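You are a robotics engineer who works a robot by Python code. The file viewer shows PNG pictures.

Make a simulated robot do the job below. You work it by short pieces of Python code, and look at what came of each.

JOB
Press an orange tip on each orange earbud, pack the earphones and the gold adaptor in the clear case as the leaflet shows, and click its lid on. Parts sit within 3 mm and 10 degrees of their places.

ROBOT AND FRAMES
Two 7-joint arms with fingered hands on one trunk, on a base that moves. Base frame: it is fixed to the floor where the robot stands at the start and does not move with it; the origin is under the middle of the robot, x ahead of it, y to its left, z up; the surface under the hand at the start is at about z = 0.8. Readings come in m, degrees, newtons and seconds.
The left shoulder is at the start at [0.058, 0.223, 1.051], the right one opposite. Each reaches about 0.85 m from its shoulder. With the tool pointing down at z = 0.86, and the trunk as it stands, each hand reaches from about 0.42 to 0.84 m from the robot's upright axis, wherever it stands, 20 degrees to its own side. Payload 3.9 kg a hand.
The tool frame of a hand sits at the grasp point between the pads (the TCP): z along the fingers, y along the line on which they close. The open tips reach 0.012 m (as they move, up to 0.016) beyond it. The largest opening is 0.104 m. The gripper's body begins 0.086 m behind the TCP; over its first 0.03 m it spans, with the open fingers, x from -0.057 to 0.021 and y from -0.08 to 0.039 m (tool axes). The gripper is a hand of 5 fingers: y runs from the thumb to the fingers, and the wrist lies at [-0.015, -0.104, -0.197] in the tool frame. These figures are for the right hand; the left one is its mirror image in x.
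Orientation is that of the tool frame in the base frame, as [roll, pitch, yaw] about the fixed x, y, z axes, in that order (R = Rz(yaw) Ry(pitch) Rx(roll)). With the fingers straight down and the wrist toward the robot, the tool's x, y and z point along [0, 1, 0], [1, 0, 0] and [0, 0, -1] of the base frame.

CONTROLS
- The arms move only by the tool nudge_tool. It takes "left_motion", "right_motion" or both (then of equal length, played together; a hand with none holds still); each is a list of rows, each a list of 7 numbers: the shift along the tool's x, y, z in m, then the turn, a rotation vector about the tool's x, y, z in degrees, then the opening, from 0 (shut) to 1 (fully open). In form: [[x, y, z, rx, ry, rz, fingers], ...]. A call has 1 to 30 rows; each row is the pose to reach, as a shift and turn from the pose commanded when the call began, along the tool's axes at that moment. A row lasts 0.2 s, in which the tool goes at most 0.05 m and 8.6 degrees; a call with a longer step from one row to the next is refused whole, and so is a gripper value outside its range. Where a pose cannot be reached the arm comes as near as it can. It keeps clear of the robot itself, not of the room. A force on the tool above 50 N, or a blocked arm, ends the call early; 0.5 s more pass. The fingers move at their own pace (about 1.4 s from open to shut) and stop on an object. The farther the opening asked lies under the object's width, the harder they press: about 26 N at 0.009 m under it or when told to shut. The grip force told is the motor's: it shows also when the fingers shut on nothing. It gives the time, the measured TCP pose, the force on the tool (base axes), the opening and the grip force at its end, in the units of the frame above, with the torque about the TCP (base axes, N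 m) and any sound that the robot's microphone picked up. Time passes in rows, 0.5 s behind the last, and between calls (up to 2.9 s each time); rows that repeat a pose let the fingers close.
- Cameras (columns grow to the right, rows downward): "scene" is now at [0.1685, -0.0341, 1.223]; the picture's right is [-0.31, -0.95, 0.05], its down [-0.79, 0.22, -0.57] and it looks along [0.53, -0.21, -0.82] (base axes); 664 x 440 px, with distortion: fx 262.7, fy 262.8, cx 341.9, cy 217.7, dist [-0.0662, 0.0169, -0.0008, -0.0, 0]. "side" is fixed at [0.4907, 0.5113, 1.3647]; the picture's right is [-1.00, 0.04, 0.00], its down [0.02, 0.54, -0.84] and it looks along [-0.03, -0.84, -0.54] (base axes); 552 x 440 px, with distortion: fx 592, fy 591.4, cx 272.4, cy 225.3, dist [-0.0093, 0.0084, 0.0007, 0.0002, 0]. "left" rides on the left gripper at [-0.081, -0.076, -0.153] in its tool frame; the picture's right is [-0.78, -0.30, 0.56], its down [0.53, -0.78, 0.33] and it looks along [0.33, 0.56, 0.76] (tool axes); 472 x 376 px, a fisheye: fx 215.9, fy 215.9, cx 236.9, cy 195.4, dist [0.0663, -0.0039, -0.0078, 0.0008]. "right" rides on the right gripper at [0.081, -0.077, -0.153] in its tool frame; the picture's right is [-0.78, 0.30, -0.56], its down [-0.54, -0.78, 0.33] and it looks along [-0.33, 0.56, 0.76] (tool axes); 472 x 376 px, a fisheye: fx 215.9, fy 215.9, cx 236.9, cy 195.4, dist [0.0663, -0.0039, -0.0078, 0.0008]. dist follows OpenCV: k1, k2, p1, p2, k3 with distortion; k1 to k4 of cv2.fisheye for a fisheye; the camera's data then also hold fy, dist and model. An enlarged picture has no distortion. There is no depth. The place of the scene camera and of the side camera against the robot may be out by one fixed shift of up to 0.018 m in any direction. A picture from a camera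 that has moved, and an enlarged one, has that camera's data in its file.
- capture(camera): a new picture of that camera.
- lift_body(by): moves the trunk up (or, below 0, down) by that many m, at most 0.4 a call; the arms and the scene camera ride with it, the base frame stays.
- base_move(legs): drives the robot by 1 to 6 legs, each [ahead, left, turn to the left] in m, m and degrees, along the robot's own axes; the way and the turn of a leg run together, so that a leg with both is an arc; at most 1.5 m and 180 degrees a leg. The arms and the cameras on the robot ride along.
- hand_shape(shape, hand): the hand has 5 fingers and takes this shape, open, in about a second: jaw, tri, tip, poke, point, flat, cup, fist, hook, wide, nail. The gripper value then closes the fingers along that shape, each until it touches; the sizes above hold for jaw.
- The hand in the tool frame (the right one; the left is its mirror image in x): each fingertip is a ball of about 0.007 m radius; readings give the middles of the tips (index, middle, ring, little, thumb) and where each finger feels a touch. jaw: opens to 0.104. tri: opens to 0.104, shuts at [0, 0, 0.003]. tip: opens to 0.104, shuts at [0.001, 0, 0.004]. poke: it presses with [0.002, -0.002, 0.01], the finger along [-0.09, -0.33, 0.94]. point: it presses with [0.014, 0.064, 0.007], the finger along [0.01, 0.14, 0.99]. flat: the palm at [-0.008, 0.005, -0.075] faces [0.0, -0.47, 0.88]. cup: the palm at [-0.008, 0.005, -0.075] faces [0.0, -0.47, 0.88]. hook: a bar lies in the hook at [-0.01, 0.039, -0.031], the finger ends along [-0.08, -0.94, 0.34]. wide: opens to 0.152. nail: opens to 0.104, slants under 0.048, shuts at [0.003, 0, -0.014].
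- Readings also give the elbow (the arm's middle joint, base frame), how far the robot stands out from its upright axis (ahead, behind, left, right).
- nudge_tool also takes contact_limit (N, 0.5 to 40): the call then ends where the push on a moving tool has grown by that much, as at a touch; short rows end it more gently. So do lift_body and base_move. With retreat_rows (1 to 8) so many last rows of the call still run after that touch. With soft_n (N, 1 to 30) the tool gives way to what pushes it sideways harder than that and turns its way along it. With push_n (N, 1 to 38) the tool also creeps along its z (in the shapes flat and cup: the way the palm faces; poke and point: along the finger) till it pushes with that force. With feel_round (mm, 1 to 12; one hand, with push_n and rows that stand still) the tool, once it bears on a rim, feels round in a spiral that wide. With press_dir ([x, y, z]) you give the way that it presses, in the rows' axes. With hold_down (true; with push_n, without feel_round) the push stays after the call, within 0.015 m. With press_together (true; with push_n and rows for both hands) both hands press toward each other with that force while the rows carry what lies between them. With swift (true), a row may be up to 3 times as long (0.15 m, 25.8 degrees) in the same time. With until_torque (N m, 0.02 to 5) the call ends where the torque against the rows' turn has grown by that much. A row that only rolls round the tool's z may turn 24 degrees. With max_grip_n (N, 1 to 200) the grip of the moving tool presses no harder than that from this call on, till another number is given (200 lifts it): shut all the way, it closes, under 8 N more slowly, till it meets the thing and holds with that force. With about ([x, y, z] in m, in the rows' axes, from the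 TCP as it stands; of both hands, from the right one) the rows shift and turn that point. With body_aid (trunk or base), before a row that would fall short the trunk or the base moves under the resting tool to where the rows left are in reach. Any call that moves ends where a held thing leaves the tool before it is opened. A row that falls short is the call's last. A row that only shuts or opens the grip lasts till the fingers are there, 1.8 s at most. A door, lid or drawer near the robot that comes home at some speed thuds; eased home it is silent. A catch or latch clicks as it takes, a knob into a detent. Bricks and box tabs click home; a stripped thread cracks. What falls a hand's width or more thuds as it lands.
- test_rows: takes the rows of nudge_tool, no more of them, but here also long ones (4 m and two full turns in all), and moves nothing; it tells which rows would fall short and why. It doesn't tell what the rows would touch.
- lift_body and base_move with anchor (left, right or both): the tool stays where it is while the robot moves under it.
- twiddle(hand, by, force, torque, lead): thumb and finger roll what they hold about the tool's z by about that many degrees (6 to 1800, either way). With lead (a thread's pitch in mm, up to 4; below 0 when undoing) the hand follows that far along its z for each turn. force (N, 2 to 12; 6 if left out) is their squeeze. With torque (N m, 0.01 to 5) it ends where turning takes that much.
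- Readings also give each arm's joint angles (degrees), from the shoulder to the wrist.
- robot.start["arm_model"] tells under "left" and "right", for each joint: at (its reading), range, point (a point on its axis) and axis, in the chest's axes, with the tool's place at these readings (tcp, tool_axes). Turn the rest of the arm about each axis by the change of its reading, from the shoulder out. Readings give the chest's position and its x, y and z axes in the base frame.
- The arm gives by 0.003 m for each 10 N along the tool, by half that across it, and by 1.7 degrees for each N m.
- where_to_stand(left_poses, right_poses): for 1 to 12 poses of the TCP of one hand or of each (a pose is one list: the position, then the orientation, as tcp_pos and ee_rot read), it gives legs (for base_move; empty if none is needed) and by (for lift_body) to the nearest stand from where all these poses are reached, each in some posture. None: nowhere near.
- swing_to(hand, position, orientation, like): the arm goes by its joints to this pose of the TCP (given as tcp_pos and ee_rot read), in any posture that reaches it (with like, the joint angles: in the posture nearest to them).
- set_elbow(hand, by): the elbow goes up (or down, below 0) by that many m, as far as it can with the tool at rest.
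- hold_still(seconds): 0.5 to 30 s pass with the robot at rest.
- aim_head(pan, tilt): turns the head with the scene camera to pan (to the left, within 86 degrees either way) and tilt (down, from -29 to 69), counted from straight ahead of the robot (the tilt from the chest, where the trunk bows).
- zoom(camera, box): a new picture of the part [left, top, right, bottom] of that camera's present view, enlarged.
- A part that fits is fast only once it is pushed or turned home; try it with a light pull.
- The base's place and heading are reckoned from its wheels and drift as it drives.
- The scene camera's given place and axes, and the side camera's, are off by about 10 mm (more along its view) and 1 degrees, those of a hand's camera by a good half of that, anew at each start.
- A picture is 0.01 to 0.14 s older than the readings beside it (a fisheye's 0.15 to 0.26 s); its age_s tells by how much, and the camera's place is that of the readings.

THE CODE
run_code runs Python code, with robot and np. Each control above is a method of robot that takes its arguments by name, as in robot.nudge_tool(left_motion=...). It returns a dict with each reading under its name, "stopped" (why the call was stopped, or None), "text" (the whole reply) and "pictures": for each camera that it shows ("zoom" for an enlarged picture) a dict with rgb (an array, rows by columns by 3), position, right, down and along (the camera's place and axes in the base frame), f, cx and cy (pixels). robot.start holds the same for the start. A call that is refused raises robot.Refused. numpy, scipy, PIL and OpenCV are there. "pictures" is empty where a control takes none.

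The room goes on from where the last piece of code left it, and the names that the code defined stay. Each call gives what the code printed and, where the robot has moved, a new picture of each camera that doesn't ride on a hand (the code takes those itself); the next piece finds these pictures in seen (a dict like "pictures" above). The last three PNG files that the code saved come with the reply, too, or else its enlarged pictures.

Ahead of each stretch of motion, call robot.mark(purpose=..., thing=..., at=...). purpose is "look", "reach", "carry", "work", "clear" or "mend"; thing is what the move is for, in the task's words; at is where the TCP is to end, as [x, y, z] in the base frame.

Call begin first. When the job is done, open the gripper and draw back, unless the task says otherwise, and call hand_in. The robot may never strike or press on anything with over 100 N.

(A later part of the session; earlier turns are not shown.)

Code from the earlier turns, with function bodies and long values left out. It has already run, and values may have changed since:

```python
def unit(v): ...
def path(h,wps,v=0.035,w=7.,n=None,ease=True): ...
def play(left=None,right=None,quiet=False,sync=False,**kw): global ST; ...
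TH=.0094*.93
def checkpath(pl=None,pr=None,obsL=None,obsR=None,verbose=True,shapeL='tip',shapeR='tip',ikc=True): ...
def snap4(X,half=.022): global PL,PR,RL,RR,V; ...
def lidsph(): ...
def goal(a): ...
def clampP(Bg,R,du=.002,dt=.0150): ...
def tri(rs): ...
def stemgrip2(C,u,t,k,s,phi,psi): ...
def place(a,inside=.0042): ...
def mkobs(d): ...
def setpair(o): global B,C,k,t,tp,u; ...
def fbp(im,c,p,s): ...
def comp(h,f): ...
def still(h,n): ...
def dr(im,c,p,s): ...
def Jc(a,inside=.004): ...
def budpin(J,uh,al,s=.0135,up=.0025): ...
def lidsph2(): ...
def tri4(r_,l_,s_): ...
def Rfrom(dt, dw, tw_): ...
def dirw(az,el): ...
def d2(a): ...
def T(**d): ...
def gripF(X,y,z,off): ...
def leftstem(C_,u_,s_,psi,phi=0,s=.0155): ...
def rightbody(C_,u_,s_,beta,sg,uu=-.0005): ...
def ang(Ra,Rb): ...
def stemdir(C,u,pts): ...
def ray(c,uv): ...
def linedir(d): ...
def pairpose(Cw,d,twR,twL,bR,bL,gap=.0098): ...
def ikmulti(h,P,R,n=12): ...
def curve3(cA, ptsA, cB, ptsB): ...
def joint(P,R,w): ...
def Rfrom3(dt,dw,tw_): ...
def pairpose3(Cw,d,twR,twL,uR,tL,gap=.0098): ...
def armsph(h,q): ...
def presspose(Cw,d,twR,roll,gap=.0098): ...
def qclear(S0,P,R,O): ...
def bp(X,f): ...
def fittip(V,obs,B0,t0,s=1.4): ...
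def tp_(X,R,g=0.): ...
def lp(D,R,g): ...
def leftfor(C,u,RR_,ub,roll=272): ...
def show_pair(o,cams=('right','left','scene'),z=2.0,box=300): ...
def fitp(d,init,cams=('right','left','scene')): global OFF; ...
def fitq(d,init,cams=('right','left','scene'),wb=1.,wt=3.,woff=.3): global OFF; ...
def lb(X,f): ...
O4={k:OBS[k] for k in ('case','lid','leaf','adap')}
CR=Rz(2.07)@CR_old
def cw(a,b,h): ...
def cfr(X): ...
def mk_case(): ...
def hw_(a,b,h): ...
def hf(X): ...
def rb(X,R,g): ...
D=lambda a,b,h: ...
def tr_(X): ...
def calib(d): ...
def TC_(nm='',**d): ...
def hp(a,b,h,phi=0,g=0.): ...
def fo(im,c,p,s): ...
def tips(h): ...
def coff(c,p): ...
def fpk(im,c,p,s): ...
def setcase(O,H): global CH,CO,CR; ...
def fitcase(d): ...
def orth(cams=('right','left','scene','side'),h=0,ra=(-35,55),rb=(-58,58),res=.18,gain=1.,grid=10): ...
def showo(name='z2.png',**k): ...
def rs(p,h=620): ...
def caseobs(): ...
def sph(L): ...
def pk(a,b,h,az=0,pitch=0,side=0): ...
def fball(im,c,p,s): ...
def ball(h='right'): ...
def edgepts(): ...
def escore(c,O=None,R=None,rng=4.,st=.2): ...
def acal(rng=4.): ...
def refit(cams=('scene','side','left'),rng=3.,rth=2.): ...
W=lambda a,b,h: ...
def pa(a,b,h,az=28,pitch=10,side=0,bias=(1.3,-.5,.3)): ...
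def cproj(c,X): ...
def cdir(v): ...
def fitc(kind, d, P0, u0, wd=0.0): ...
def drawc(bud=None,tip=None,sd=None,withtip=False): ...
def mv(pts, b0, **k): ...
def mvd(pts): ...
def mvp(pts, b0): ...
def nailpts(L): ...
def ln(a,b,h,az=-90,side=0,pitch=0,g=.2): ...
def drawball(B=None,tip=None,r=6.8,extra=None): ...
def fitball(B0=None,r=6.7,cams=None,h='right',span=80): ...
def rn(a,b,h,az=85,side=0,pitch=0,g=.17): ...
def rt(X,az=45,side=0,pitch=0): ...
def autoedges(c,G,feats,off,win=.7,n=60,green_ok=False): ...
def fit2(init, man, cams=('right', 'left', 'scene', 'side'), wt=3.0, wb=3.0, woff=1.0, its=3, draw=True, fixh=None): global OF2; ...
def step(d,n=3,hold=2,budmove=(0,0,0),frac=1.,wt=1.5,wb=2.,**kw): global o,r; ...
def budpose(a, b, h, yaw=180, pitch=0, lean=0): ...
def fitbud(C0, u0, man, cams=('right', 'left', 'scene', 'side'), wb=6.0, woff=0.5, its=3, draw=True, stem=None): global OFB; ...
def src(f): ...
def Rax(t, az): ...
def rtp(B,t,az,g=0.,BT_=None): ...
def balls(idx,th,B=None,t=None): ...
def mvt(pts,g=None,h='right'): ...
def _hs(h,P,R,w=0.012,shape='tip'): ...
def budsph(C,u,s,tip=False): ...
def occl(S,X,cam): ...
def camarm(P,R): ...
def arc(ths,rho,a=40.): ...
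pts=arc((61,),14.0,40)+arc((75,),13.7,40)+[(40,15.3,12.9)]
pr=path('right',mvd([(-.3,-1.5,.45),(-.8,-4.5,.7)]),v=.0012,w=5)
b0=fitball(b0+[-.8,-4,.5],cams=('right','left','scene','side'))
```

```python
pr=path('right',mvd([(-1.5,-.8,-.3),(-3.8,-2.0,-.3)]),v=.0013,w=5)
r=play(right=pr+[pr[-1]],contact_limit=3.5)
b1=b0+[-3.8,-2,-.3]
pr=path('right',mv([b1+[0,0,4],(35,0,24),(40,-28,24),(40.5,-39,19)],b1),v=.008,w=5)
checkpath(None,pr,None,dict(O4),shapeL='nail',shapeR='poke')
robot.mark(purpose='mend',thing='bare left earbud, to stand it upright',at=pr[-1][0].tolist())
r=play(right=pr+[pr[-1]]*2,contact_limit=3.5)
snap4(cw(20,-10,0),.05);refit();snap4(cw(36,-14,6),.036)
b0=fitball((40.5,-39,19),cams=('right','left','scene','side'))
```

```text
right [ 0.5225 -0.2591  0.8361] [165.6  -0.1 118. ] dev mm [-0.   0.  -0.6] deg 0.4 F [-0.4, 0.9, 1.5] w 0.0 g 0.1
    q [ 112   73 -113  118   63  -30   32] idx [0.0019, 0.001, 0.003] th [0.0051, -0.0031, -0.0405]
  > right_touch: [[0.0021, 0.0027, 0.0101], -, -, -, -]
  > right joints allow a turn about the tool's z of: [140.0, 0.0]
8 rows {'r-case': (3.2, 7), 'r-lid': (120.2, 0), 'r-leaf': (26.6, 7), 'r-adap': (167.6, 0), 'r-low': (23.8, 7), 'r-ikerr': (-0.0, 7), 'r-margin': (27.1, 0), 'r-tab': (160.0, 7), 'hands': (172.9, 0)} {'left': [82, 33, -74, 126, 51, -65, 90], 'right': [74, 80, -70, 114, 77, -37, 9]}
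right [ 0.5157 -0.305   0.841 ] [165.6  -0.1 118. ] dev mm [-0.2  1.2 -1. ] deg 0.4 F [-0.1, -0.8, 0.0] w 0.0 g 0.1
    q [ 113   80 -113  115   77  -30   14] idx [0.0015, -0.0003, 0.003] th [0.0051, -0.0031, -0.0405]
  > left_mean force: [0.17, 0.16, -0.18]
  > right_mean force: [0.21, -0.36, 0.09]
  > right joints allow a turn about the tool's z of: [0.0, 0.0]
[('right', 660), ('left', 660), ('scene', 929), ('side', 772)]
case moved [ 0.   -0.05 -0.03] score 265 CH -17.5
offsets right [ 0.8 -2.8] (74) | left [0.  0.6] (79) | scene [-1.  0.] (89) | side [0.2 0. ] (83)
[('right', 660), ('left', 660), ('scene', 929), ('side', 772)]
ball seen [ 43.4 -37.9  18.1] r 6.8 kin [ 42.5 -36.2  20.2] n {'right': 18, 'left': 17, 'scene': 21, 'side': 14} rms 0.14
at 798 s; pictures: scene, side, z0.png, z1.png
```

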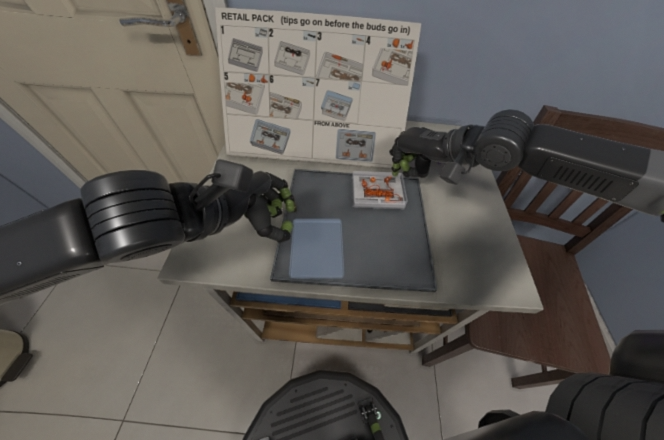

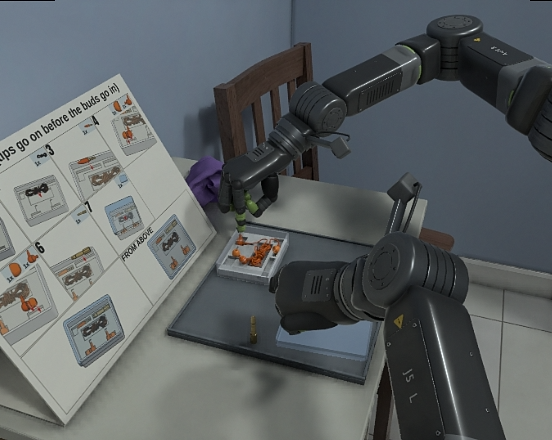

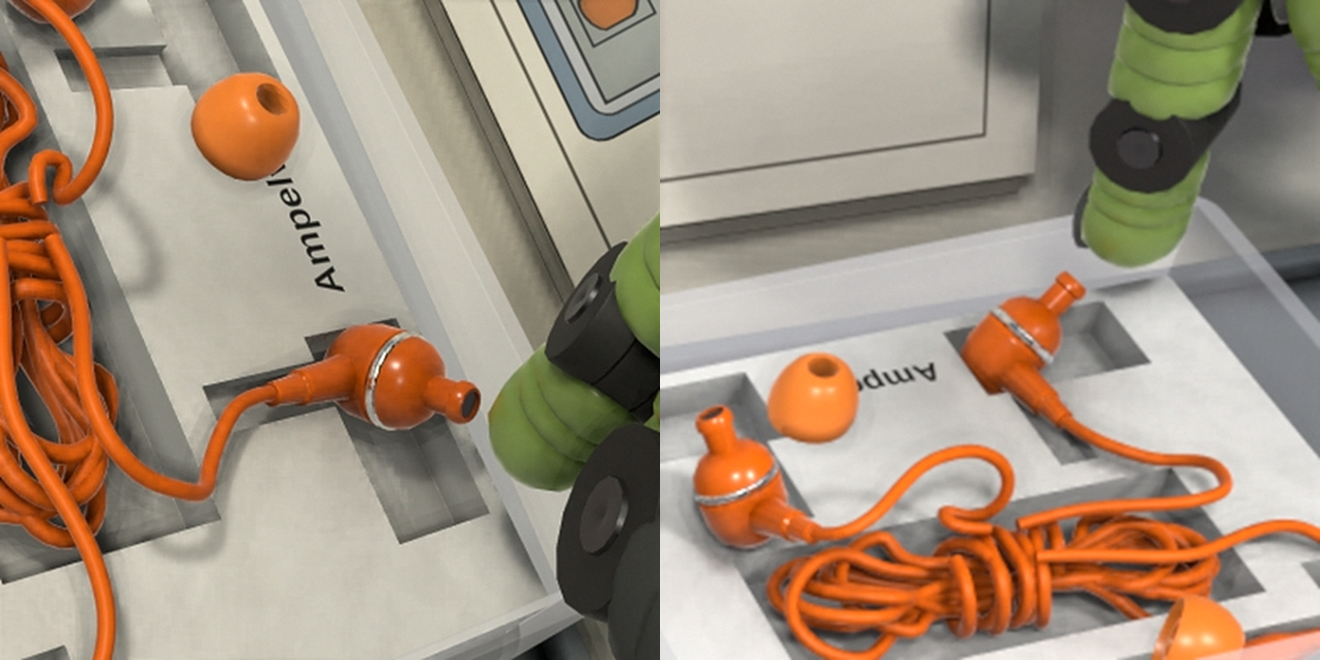

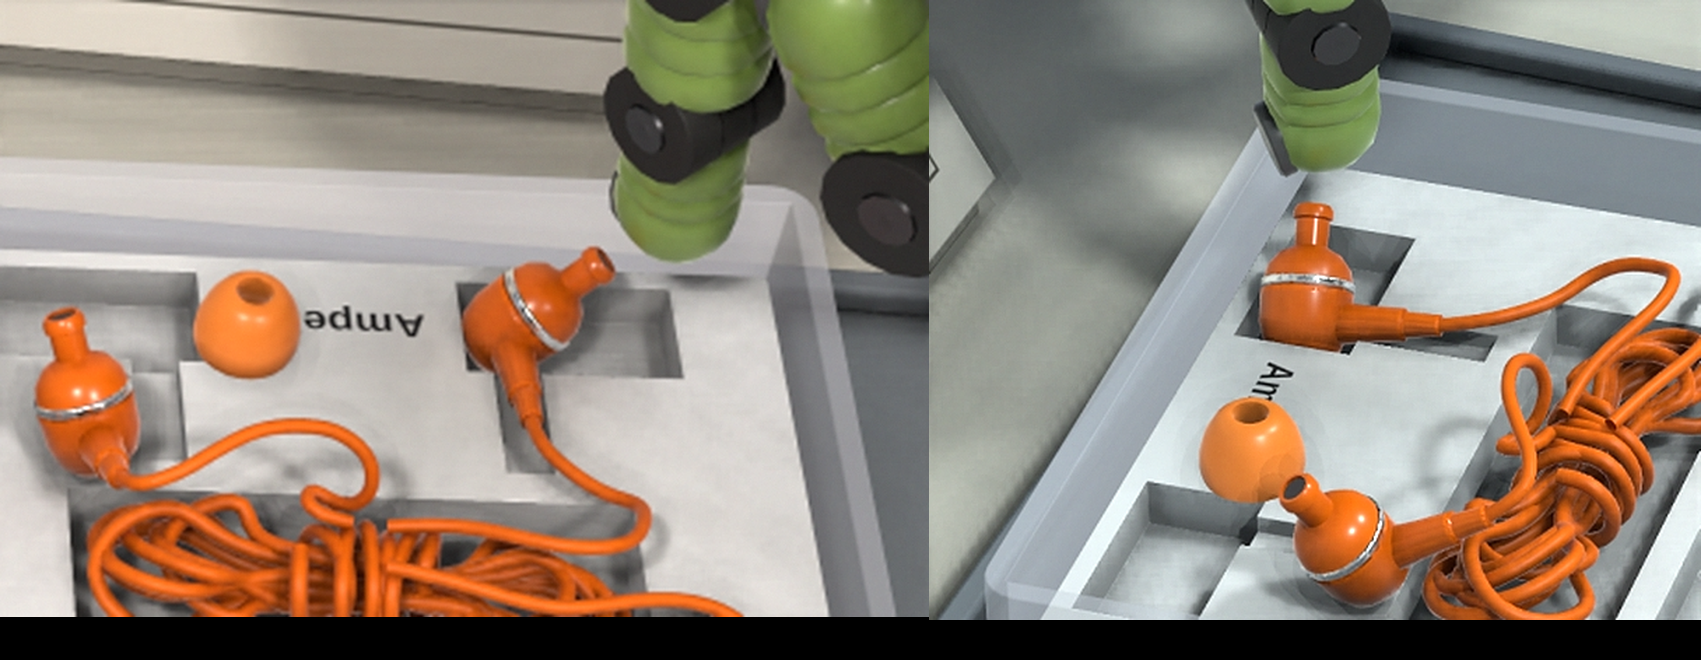

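```python
H=TC_('hole',right=(272,99),left=(824,367),scene=(254,292),side=(1248,413))
NzL=TC_('nozL',right=(470,403),left=(1071,281),scene=(602,260),side=(1315,208))
CbL=TC_('bodyL',right=(372,376),left=(1008,345),scene=(516,318),side=(1308,300))
SeL=TC_('stemL',right=(272,393),left=(1064,420),scene=(532,422),side=(1443,325))
NzR=TC_('nozR',left=(711,413),scene=(64,316),side=(1297,486))
CbR=TC_('bodyR',left=(738,497),scene=(88,412),side=(1352,548))
SeR=TC_('stemR',left=(812,534),scene=(122,476),side=(1486,513))
print(unit(NzL-CbL)@CR,unit(NzR-CbR)@CR)
```

```text
hole [36.3 10.4  8.6] [ 0.1  0.1 -0.2  0.  -0.1 -0.1  0.2 -0.1]
nozL [ 42.3 -30.6   9.4] [-0.3 -0.1  0.4  0.1 -0.1 -0.  -0.4 -0.1]
bodyL [ 40.  -22.1   1.5] [ 1.  -0.7  0.3  0.5  0.2  0.2  0.1  0.4]
stemL [ 23.4 -21.7   2. ] [-0.2  0.1  0.1  0.1 -0.2 -0.1 -0.2 -0.2]
nozR [22.4 34.6 17.6] [ 0.4 -0.  -0.3  0.1 -0.2  0. ]
bodyR [17.3 30.9  7.2] [ 0.3 -0.5 -0.3  0.4 -0.1  0.2]
stemR [ 2.1 28.8 13.6] [ 0.4 -0.4 -0.3  0.2 -0.1  0.3]
[ 0.1909 -0.7164  0.6711] [0.4162 0.3067 0.856 ]
at 798 s; pictures: none, as the robot has not moved
```

```python
pts=[(41.5,-41,14),(41.2,-40.5,10),(41.2,-36,11.3),(41.2,-31,14),(41,-26,15.2),(41,-21.5,15.0)]
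pr=path('right',mv(pts,b0),v=.0035,w=5)
r=play(right=pr+[pr[-1]],contact_limit=2.2)
snap4(cw(38,-18,7),.024)
b0=fitball(pts[-1],cams=('right','left','scene','side'))
```

```text
right [ 0.5169 -0.2889  0.8379] [165.6  -0.1 118. ] dev mm [-1.6  1.  -1. ] deg 0.4 F [0.0, 0.1, -0.2] w 0.0 g 0.0
    q [ 112   78 -112  116   71  -30   21] idx [0.0015, -0.0003, 0.003] th [0.0051, -0.0031, -0.0405]
  > right joints allow a turn about the tool's z of: [150.0, 0.0]
[('right', 660), ('left', 660), ('scene', 929), ('side', 772)]
ball seen [ 40.2 -22.7  14.4] r 6.6 kin [ 39.8 -20.7  15.8] n {'right': 5, 'left': 4, 'scene': 9, 'side': 8} rms 0.26
at 802 s; pictures: scene, side, z0.png, z1.png
```

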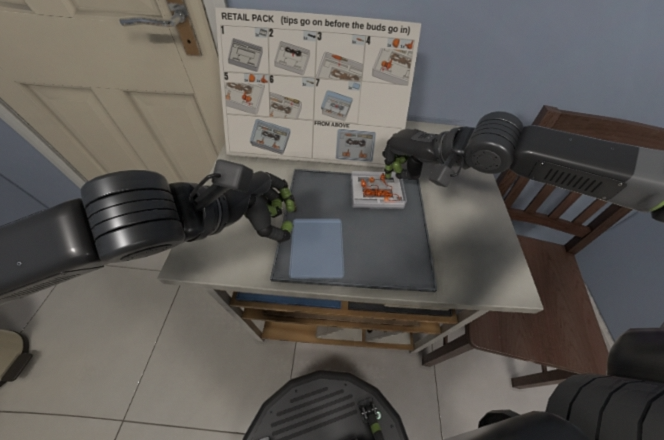

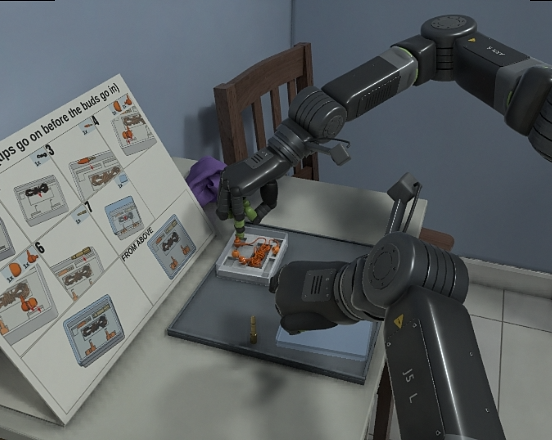

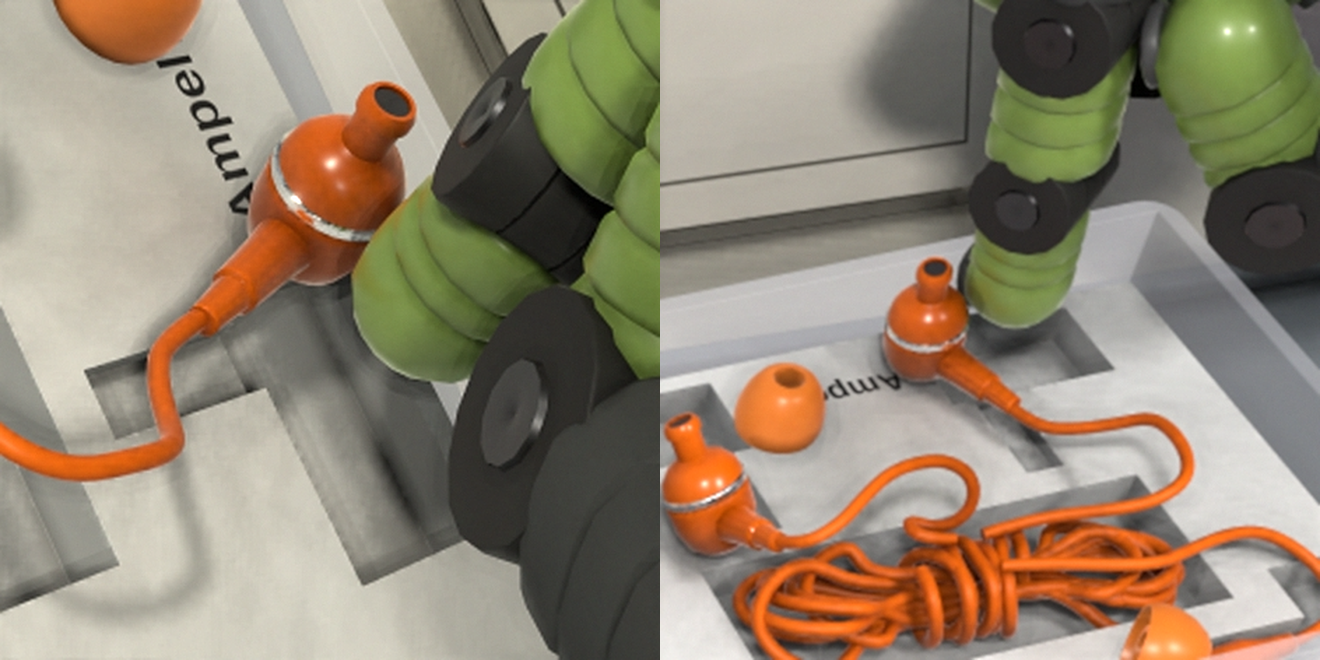

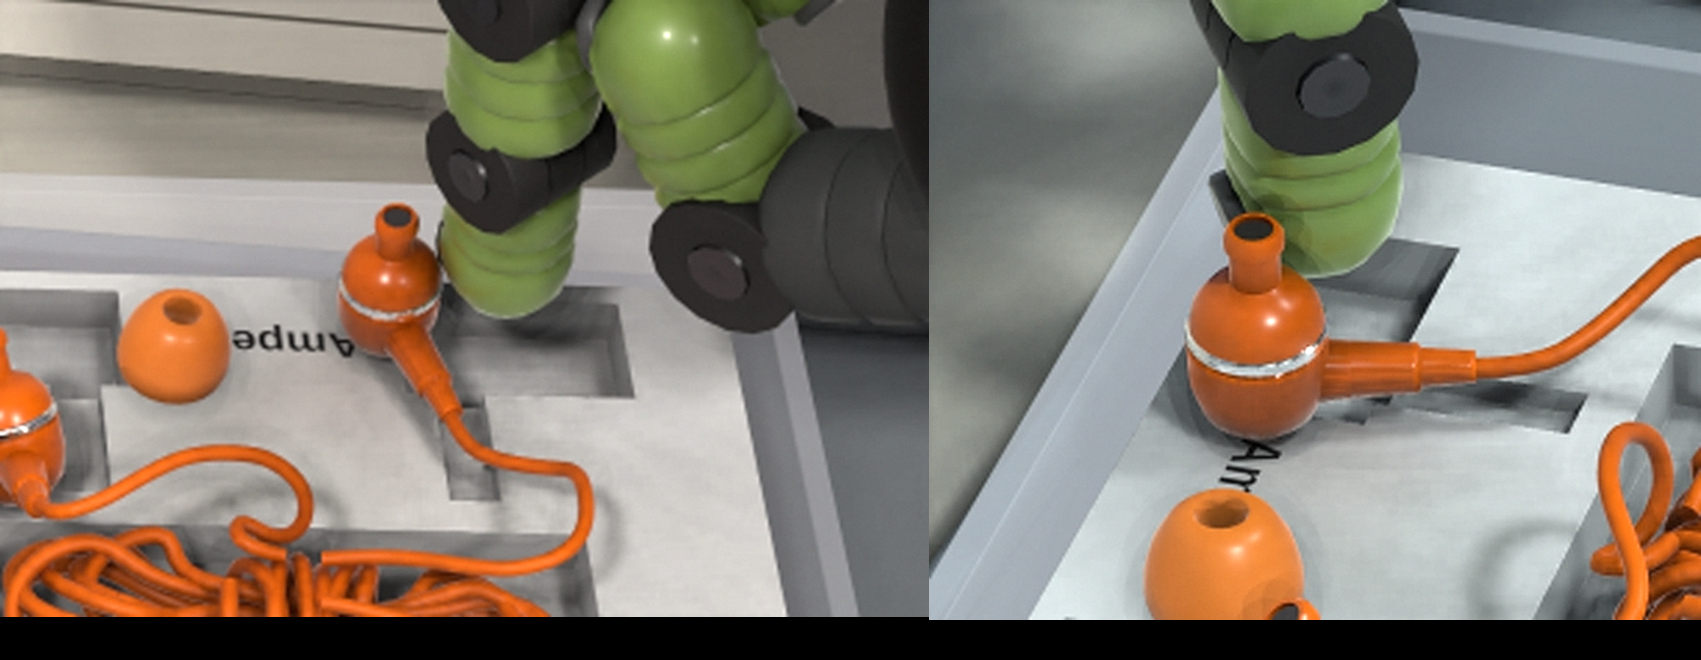

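```python
pts=[(40.2,-26,16),(39.5,-25,28),(39.5,-8,30),(40.5,12,24),(41.5,18.5,16),(41.6,17.5,12.3)]
pr=path('right',mv(pts,b0),v=.008,w=5)
checkpath(None,pr,None,dict(O4,budL=budsph((40,-10,7),(0,0,1),(-1,-.4,0)),budR=budsph((17.3,30.9,7.2),(.42,.3,.86),(-1,-.1,.4))),shapeL='nail',shapeR='poke')
robot.mark(purpose='mend',thing='loose orange tip, nudged to a free spot',at=pr[-1][0].tolist())
r=play(right=pr+[pr[-1]]*2,contact_limit=2.5)
snap4(cw(36,2,7),.028)
b0=fitball(pts[-1],cams=('right','left','scene','side'))
```

```text
10 rows {'r-case': (1.3, 9), 'r-lid': (117.0, 9), 'r-leaf': (29.5, 9), 'r-adap': (161.3, 9), 'r-budL': (3.5, 0), 'r-budR': (13.3, 9), 'r-low': (18.5, 9), 'r-ikerr': (-0.0, 9), 'r-margin': (27.9, 5), 'r-tab': (144.0, 9), 'hands': (161.3, 9)} {'left': [82, 33, -74, 126, 51, -65, 90], 'right': [73, 71, -68, 115, 64, -42, 22]}
right [ 0.5314 -0.2521  0.8357] [165.6  -0.1 118. ] dev mm [-0.6 -0.1 -1.1] deg 0.4 F [1.4, 0.1, 0.1] w 0.0 g 0.0
    q [ 112   71 -113  116   62  -30   34] idx [0.0015, -0.0003, 0.003] th [0.0051, -0.0031, -0.0405]
  > left_mean force: [-0.39, 0.28, 0.39]
  > right_mean force: [0.07, 0.02, -0.01]
  > right joints allow a turn about the tool's z of: [140.0, 0.0]
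[('right', 660), ('left', 660), ('scene', 929), ('side', 772)]
ball seen [42.1 17.9 12.1] r 6.6 kin [41.9 19.9 13.6] n {'right': 12, 'left': 5, 'scene': 12, 'side': 3} rms 0.26
at 809 s; pictures: scene, side, z0.png, z1.png
```

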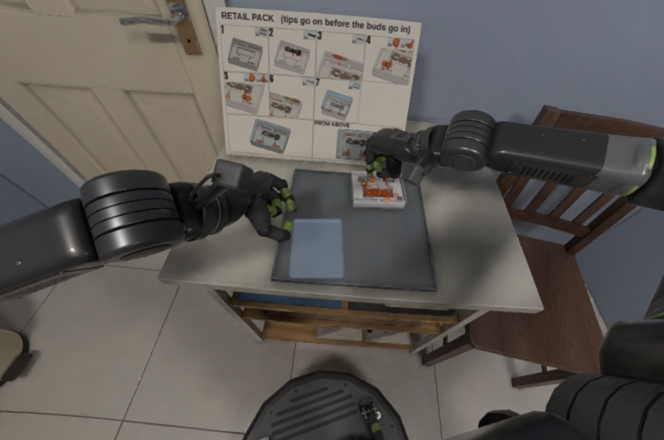

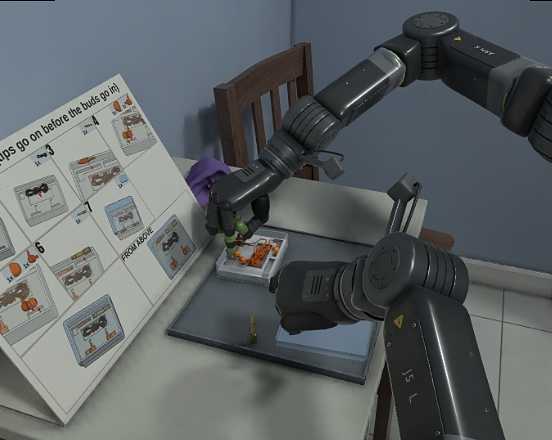

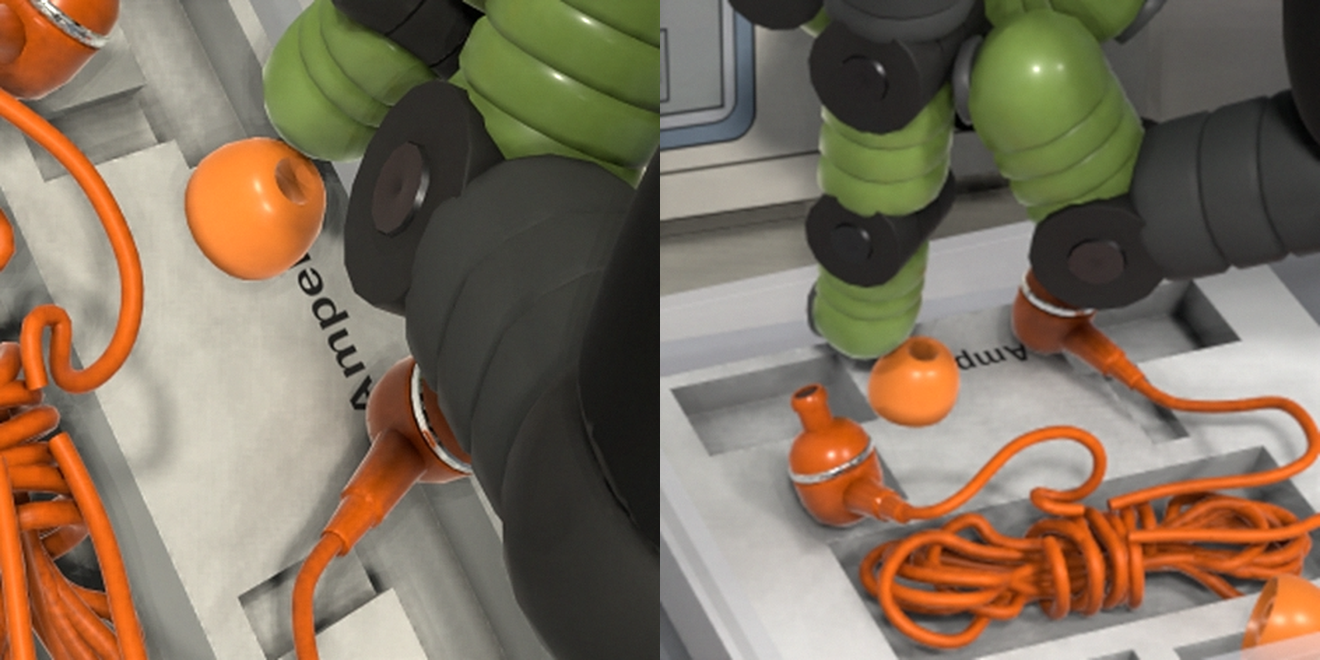

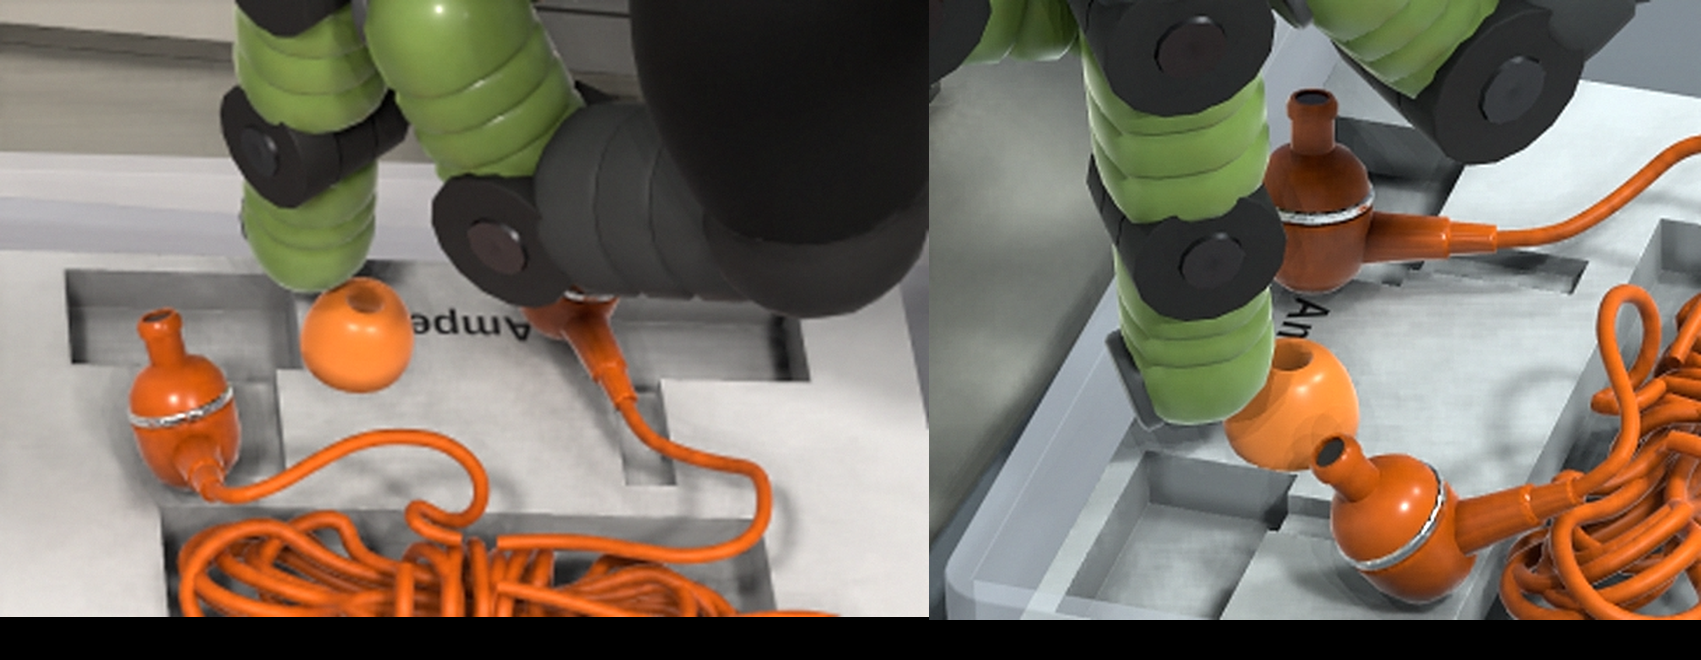

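```python
pts=[(40.3,16.5,12.0),(38.2,15.2,12.0)]
pr=path('right',mv(pts,b0),v=.002,w=5)
r=play(right=pr+[pr[-1]],contact_limit=2.5)
b1=np.array([38.2,15.2,12.0])
pr=path('right',mvp([(39.5,16.5,16,45,14),(32,12,32,43,14),(0,-10,36,32,13),(-20,-20,27,22,13)],b1),v=.014,w=6)
checkpath(None,pr,None,dict(O4,budL=budsph((40,-11,7),(0,0,1),(-1,-.4,0)),budR=budsph((17.3,30.9,7.2),(.42,.3,.86),(-1,-.1,.4))),shapeL='nail',shapeR='poke')
robot.mark(purpose='mend',thing='second loose orange tip, to stand it on its skirt',at=pr[-1][0].tolist())
r=play(right=pr+[pr[-1]]*2)
snap4(cw(20,-10,0),.05);refit();snap4(cw(-21,-15,10),.024)
b0=fitball((-20,-20,27),cams=('right','left','scene','side'))
```

```text
right [ 0.5272 -0.2529  0.8366] [165.6   0.  118. ] dev mm [-0.3  0.5 -0. ] deg 0.4 F [-0.4, -0.3, 0.6] w 0.0 g 0.0
    q [ 112   72 -113  117   62  -30   34] idx [0.0015, -0.0003, 0.003] th [0.0051, -0.0031, -0.0405]
  > right joints allow a turn about the tool's z of: [140.0, 0.0]
8 rows {'r-case': (9.3, 0), 'r-lid': (102.6, 7), 'r-leaf': (37.3, 0), 'r-adap': (163.0, 0), 'r-budL': (19.6, 0), 'r-budR': (13.8, 0), 'r-low': (27.9, 0), 'r-ikerr': (-0.0, 7), 'r-margin': (7.3, 7), 'r-tab': (164.0, 0), 'hands': (141.2, 7)} {'left': [82, 33, -74, 126, 51, -65, 90], 'right': [76, 78, -71, 137, 40, -63, 64]}
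right [ 0.4601 -0.2677  0.8506] [166.8  -0.1  94.5] dev mm [-0.7  1.7 -1. ] deg 0.2 F [1.5, -0.5, -0.1] w 0.0 g 0.1
    q [ 110   79 -108  138   38  -59   71] idx [0.0015, -0.0003, 0.003] th [0.0051, -0.0031, -0.0405]
  > left_mean force: [-0.01, 0.03, 0.08]
  > right_mean force: [-0.09, -0.31, -0.67]
  > right joints allow a turn about the tool's z of: [100.0, -230.0]
[('right', 660), ('left', 660), ('scene', 929), ('side', 772)]
case moved [0.28 1.96 0.79] score 245 CH -16.7
offsets right [ 0.6 -0.6] (61) | left [0.  0.6] (76) | scene [-1.  0.] (69) | side [0.2 0. ] (89)
[('right', 660), ('left', 660), ('scene', 929), ('side', 772)]
ball seen [-22.7 -19.8  29.1] r 6.7 kin [-21.9 -20.2  28.3] n {'right': 0, 'left': 17, 'scene': 4, 'side': 10} rms 0.20
at 813 s; pictures: scene, side, z0.png, z1.png
```

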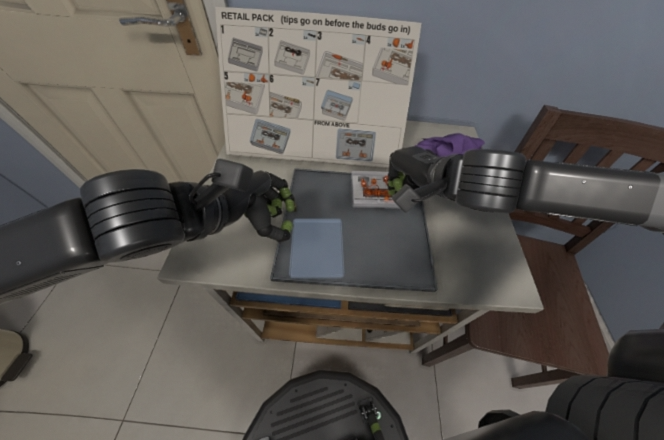

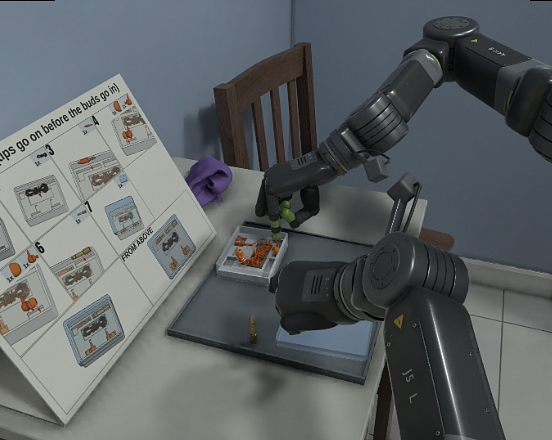

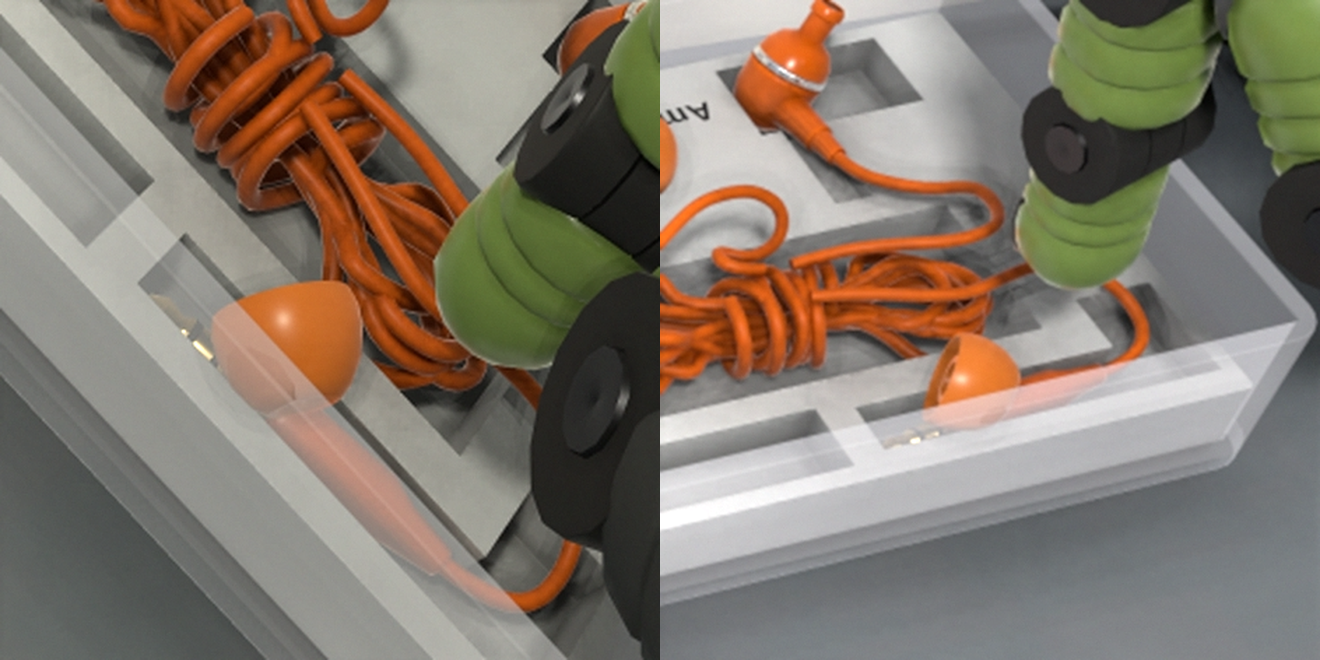

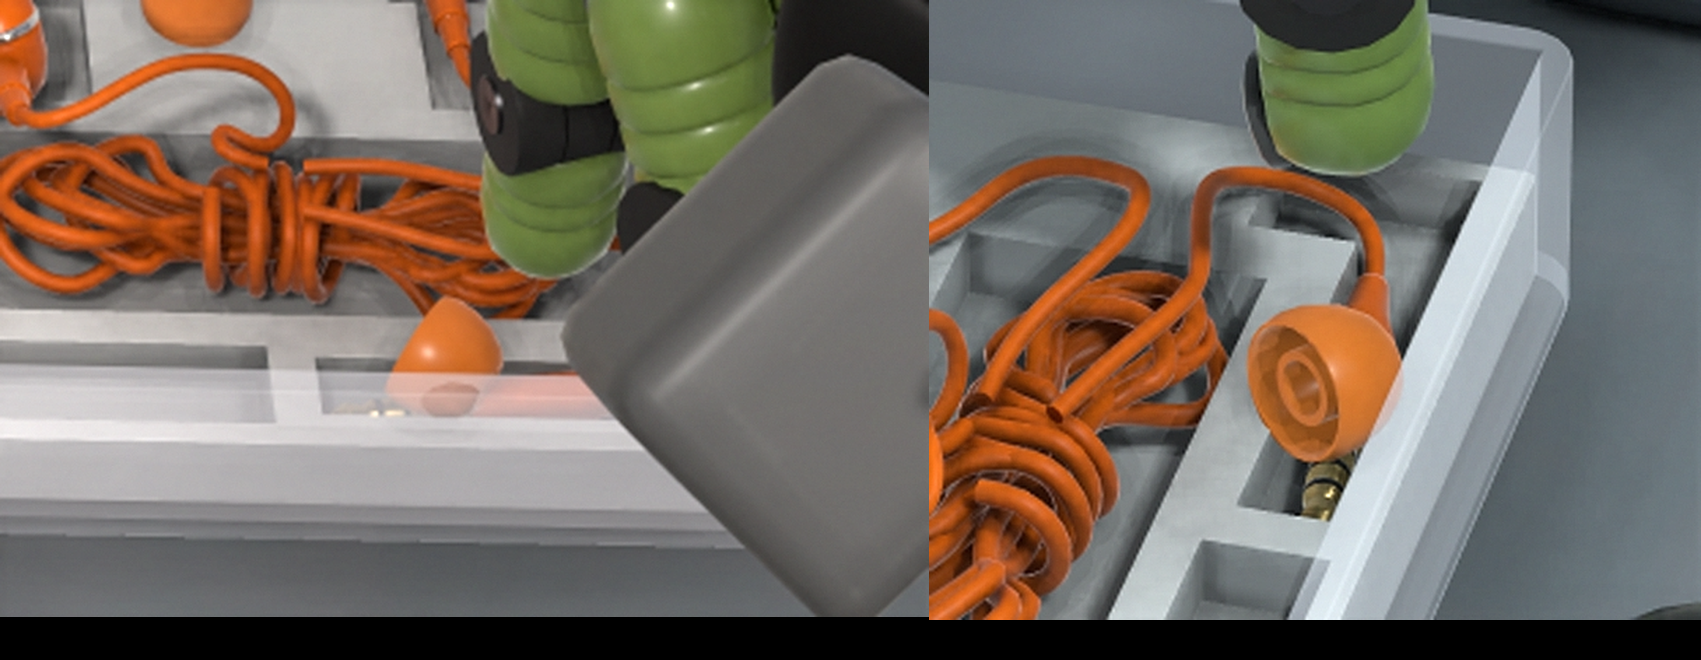

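```python
tp=fitc('tip',{'right':{'sil':[(345,283),(358,305),(361,345),(345,385),(320,408),(213,325),(220,360),(245,398),(300,281),(255,291)],'hole':[(283,405)]},
'left':{'sil':[(965,334),(995,345),(1015,367),(1020,385),(925,400),(935,368),(950,343)],'basering':[(958,350),(950,385)]},
'scene':{'hole':[(450,400)],'sil':[(450,297),(478,310),(498,340),(502,365),(388,385),(400,350),(422,315)]},
'side':{'basering':[(1249,365),(1258,330),(1285,324),(1315,350),(1338,400),(1335,445),(1310,460),(1275,435),(1255,400)],'sil':[(1320,306),(1365,315),(1393,345),(1401,390),(1380,430)]}},(-20.4,-11.8,5.1),(-.64,-.77,0.))
print('centre',cfr(tp[0]+tp[1]*.0027),'hole',cfr(tp[0]+tp[1]*TH));tpL=tp
snap4(cw(32,2,7),.036)
```

```text
tip [-20.5 -11.2   5. ] [-0.61  -0.79  -0.063] rms 4.36
centre [-22.1 -13.3   4.8] hole [-25.8 -18.1   4.4]
[('right', 660), ('left', 660), ('scene', 929), ('side', 772)]
at 813 s; pictures: z0.png, z1.png
```

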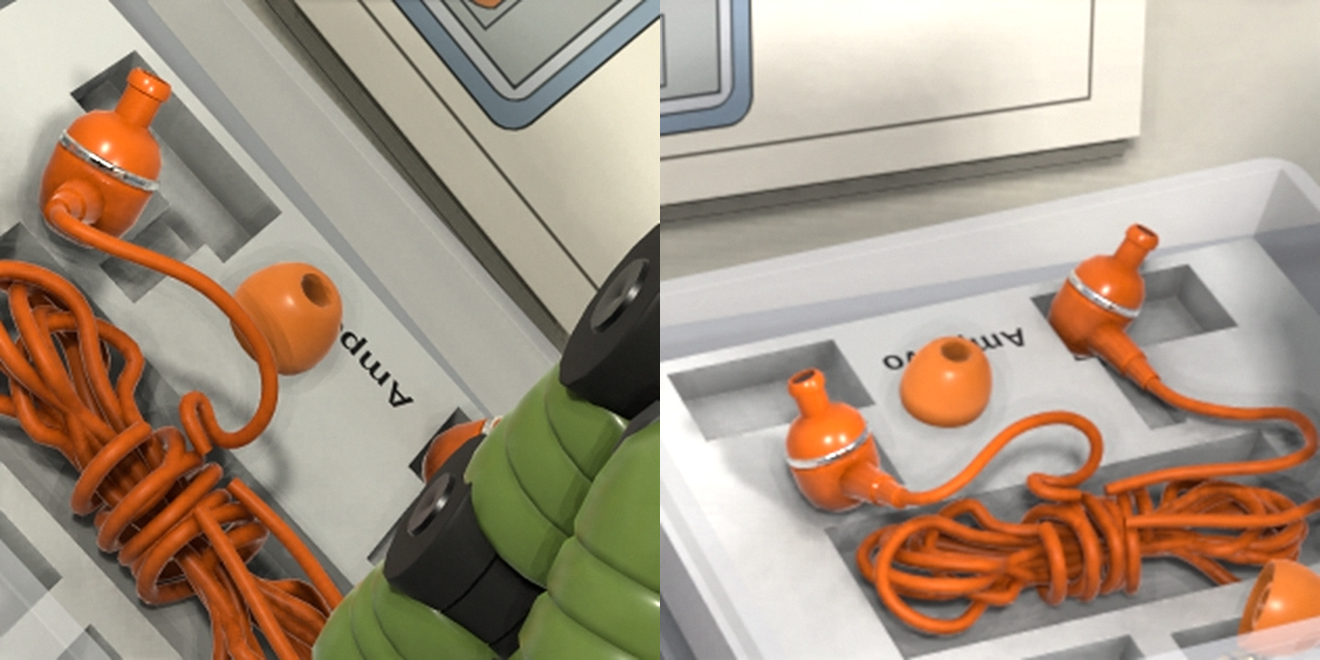

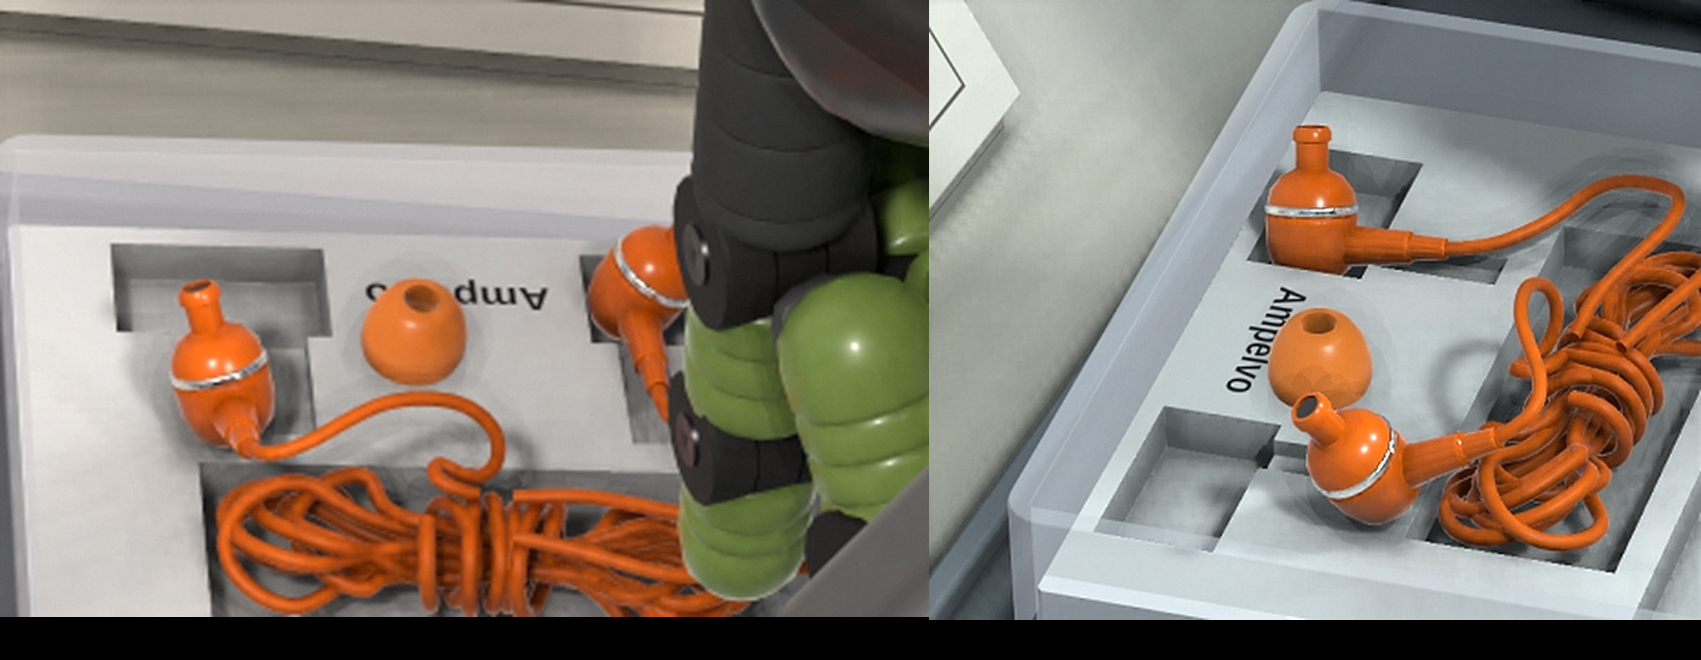

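```python
pts=[(-22.6,-20.3,18),(-22.6,-19.6,14.9),(-22.2,-15,16.3)]
pr=path('right',mv(pts,b0),v=.0022,w=5)
checkpath(None,pr,None,dict(O4),shapeL='nail',shapeR='poke')
r=play(right=pr+[pr[-1]]*1,contact_limit=2.5)
snap4(cw(-21,-11,8),.02)
b0=fitball(pts[-1],cams=('left','scene','side'))
```

```text
11 rows {'r-case': (1.9, 7), 'r-lid': (95.7, 10), 'r-leaf': (87.6, 7), 'r-adap': (174.6, 10), 'r-low': (19.2, 7), 'r-ikerr': (-0.0, 10), 'r-margin': (7.4, 0), 'r-tab': (155.0, 9), 'hands': (137.8, 10)} {'left': [82, 33, -74, 126, 51, -65, 90], 'right': [72, 77, -70, 136, 37, -63, 65]}
right [ 0.4629 -0.2643  0.8386] [166.9  -0.1  94.6] dev mm [ 0.3  0.6 -0.2] deg 0.2 F [-0.4, 1.0, 0.5] w 0.0 g 0.0
    q [ 114   77 -114  137   36  -58   74] idx [0.0023, 0.0009, 0.0031] th [0.0051, -0.0031, -0.0405]
  > right joints allow a turn about the tool's z of: [100.0, -230.0]
[('right', 660), ('left', 660), ('scene', 929), ('side', 772)]
ball seen [-19.  -14.9  14.8] r 6.7 kin [-20.9 -14.7  15. ] n {'left': 12, 'scene': 6, 'side': 0} rms 0.13
at 815 s; pictures: scene, side, z0.png, z1.png
```

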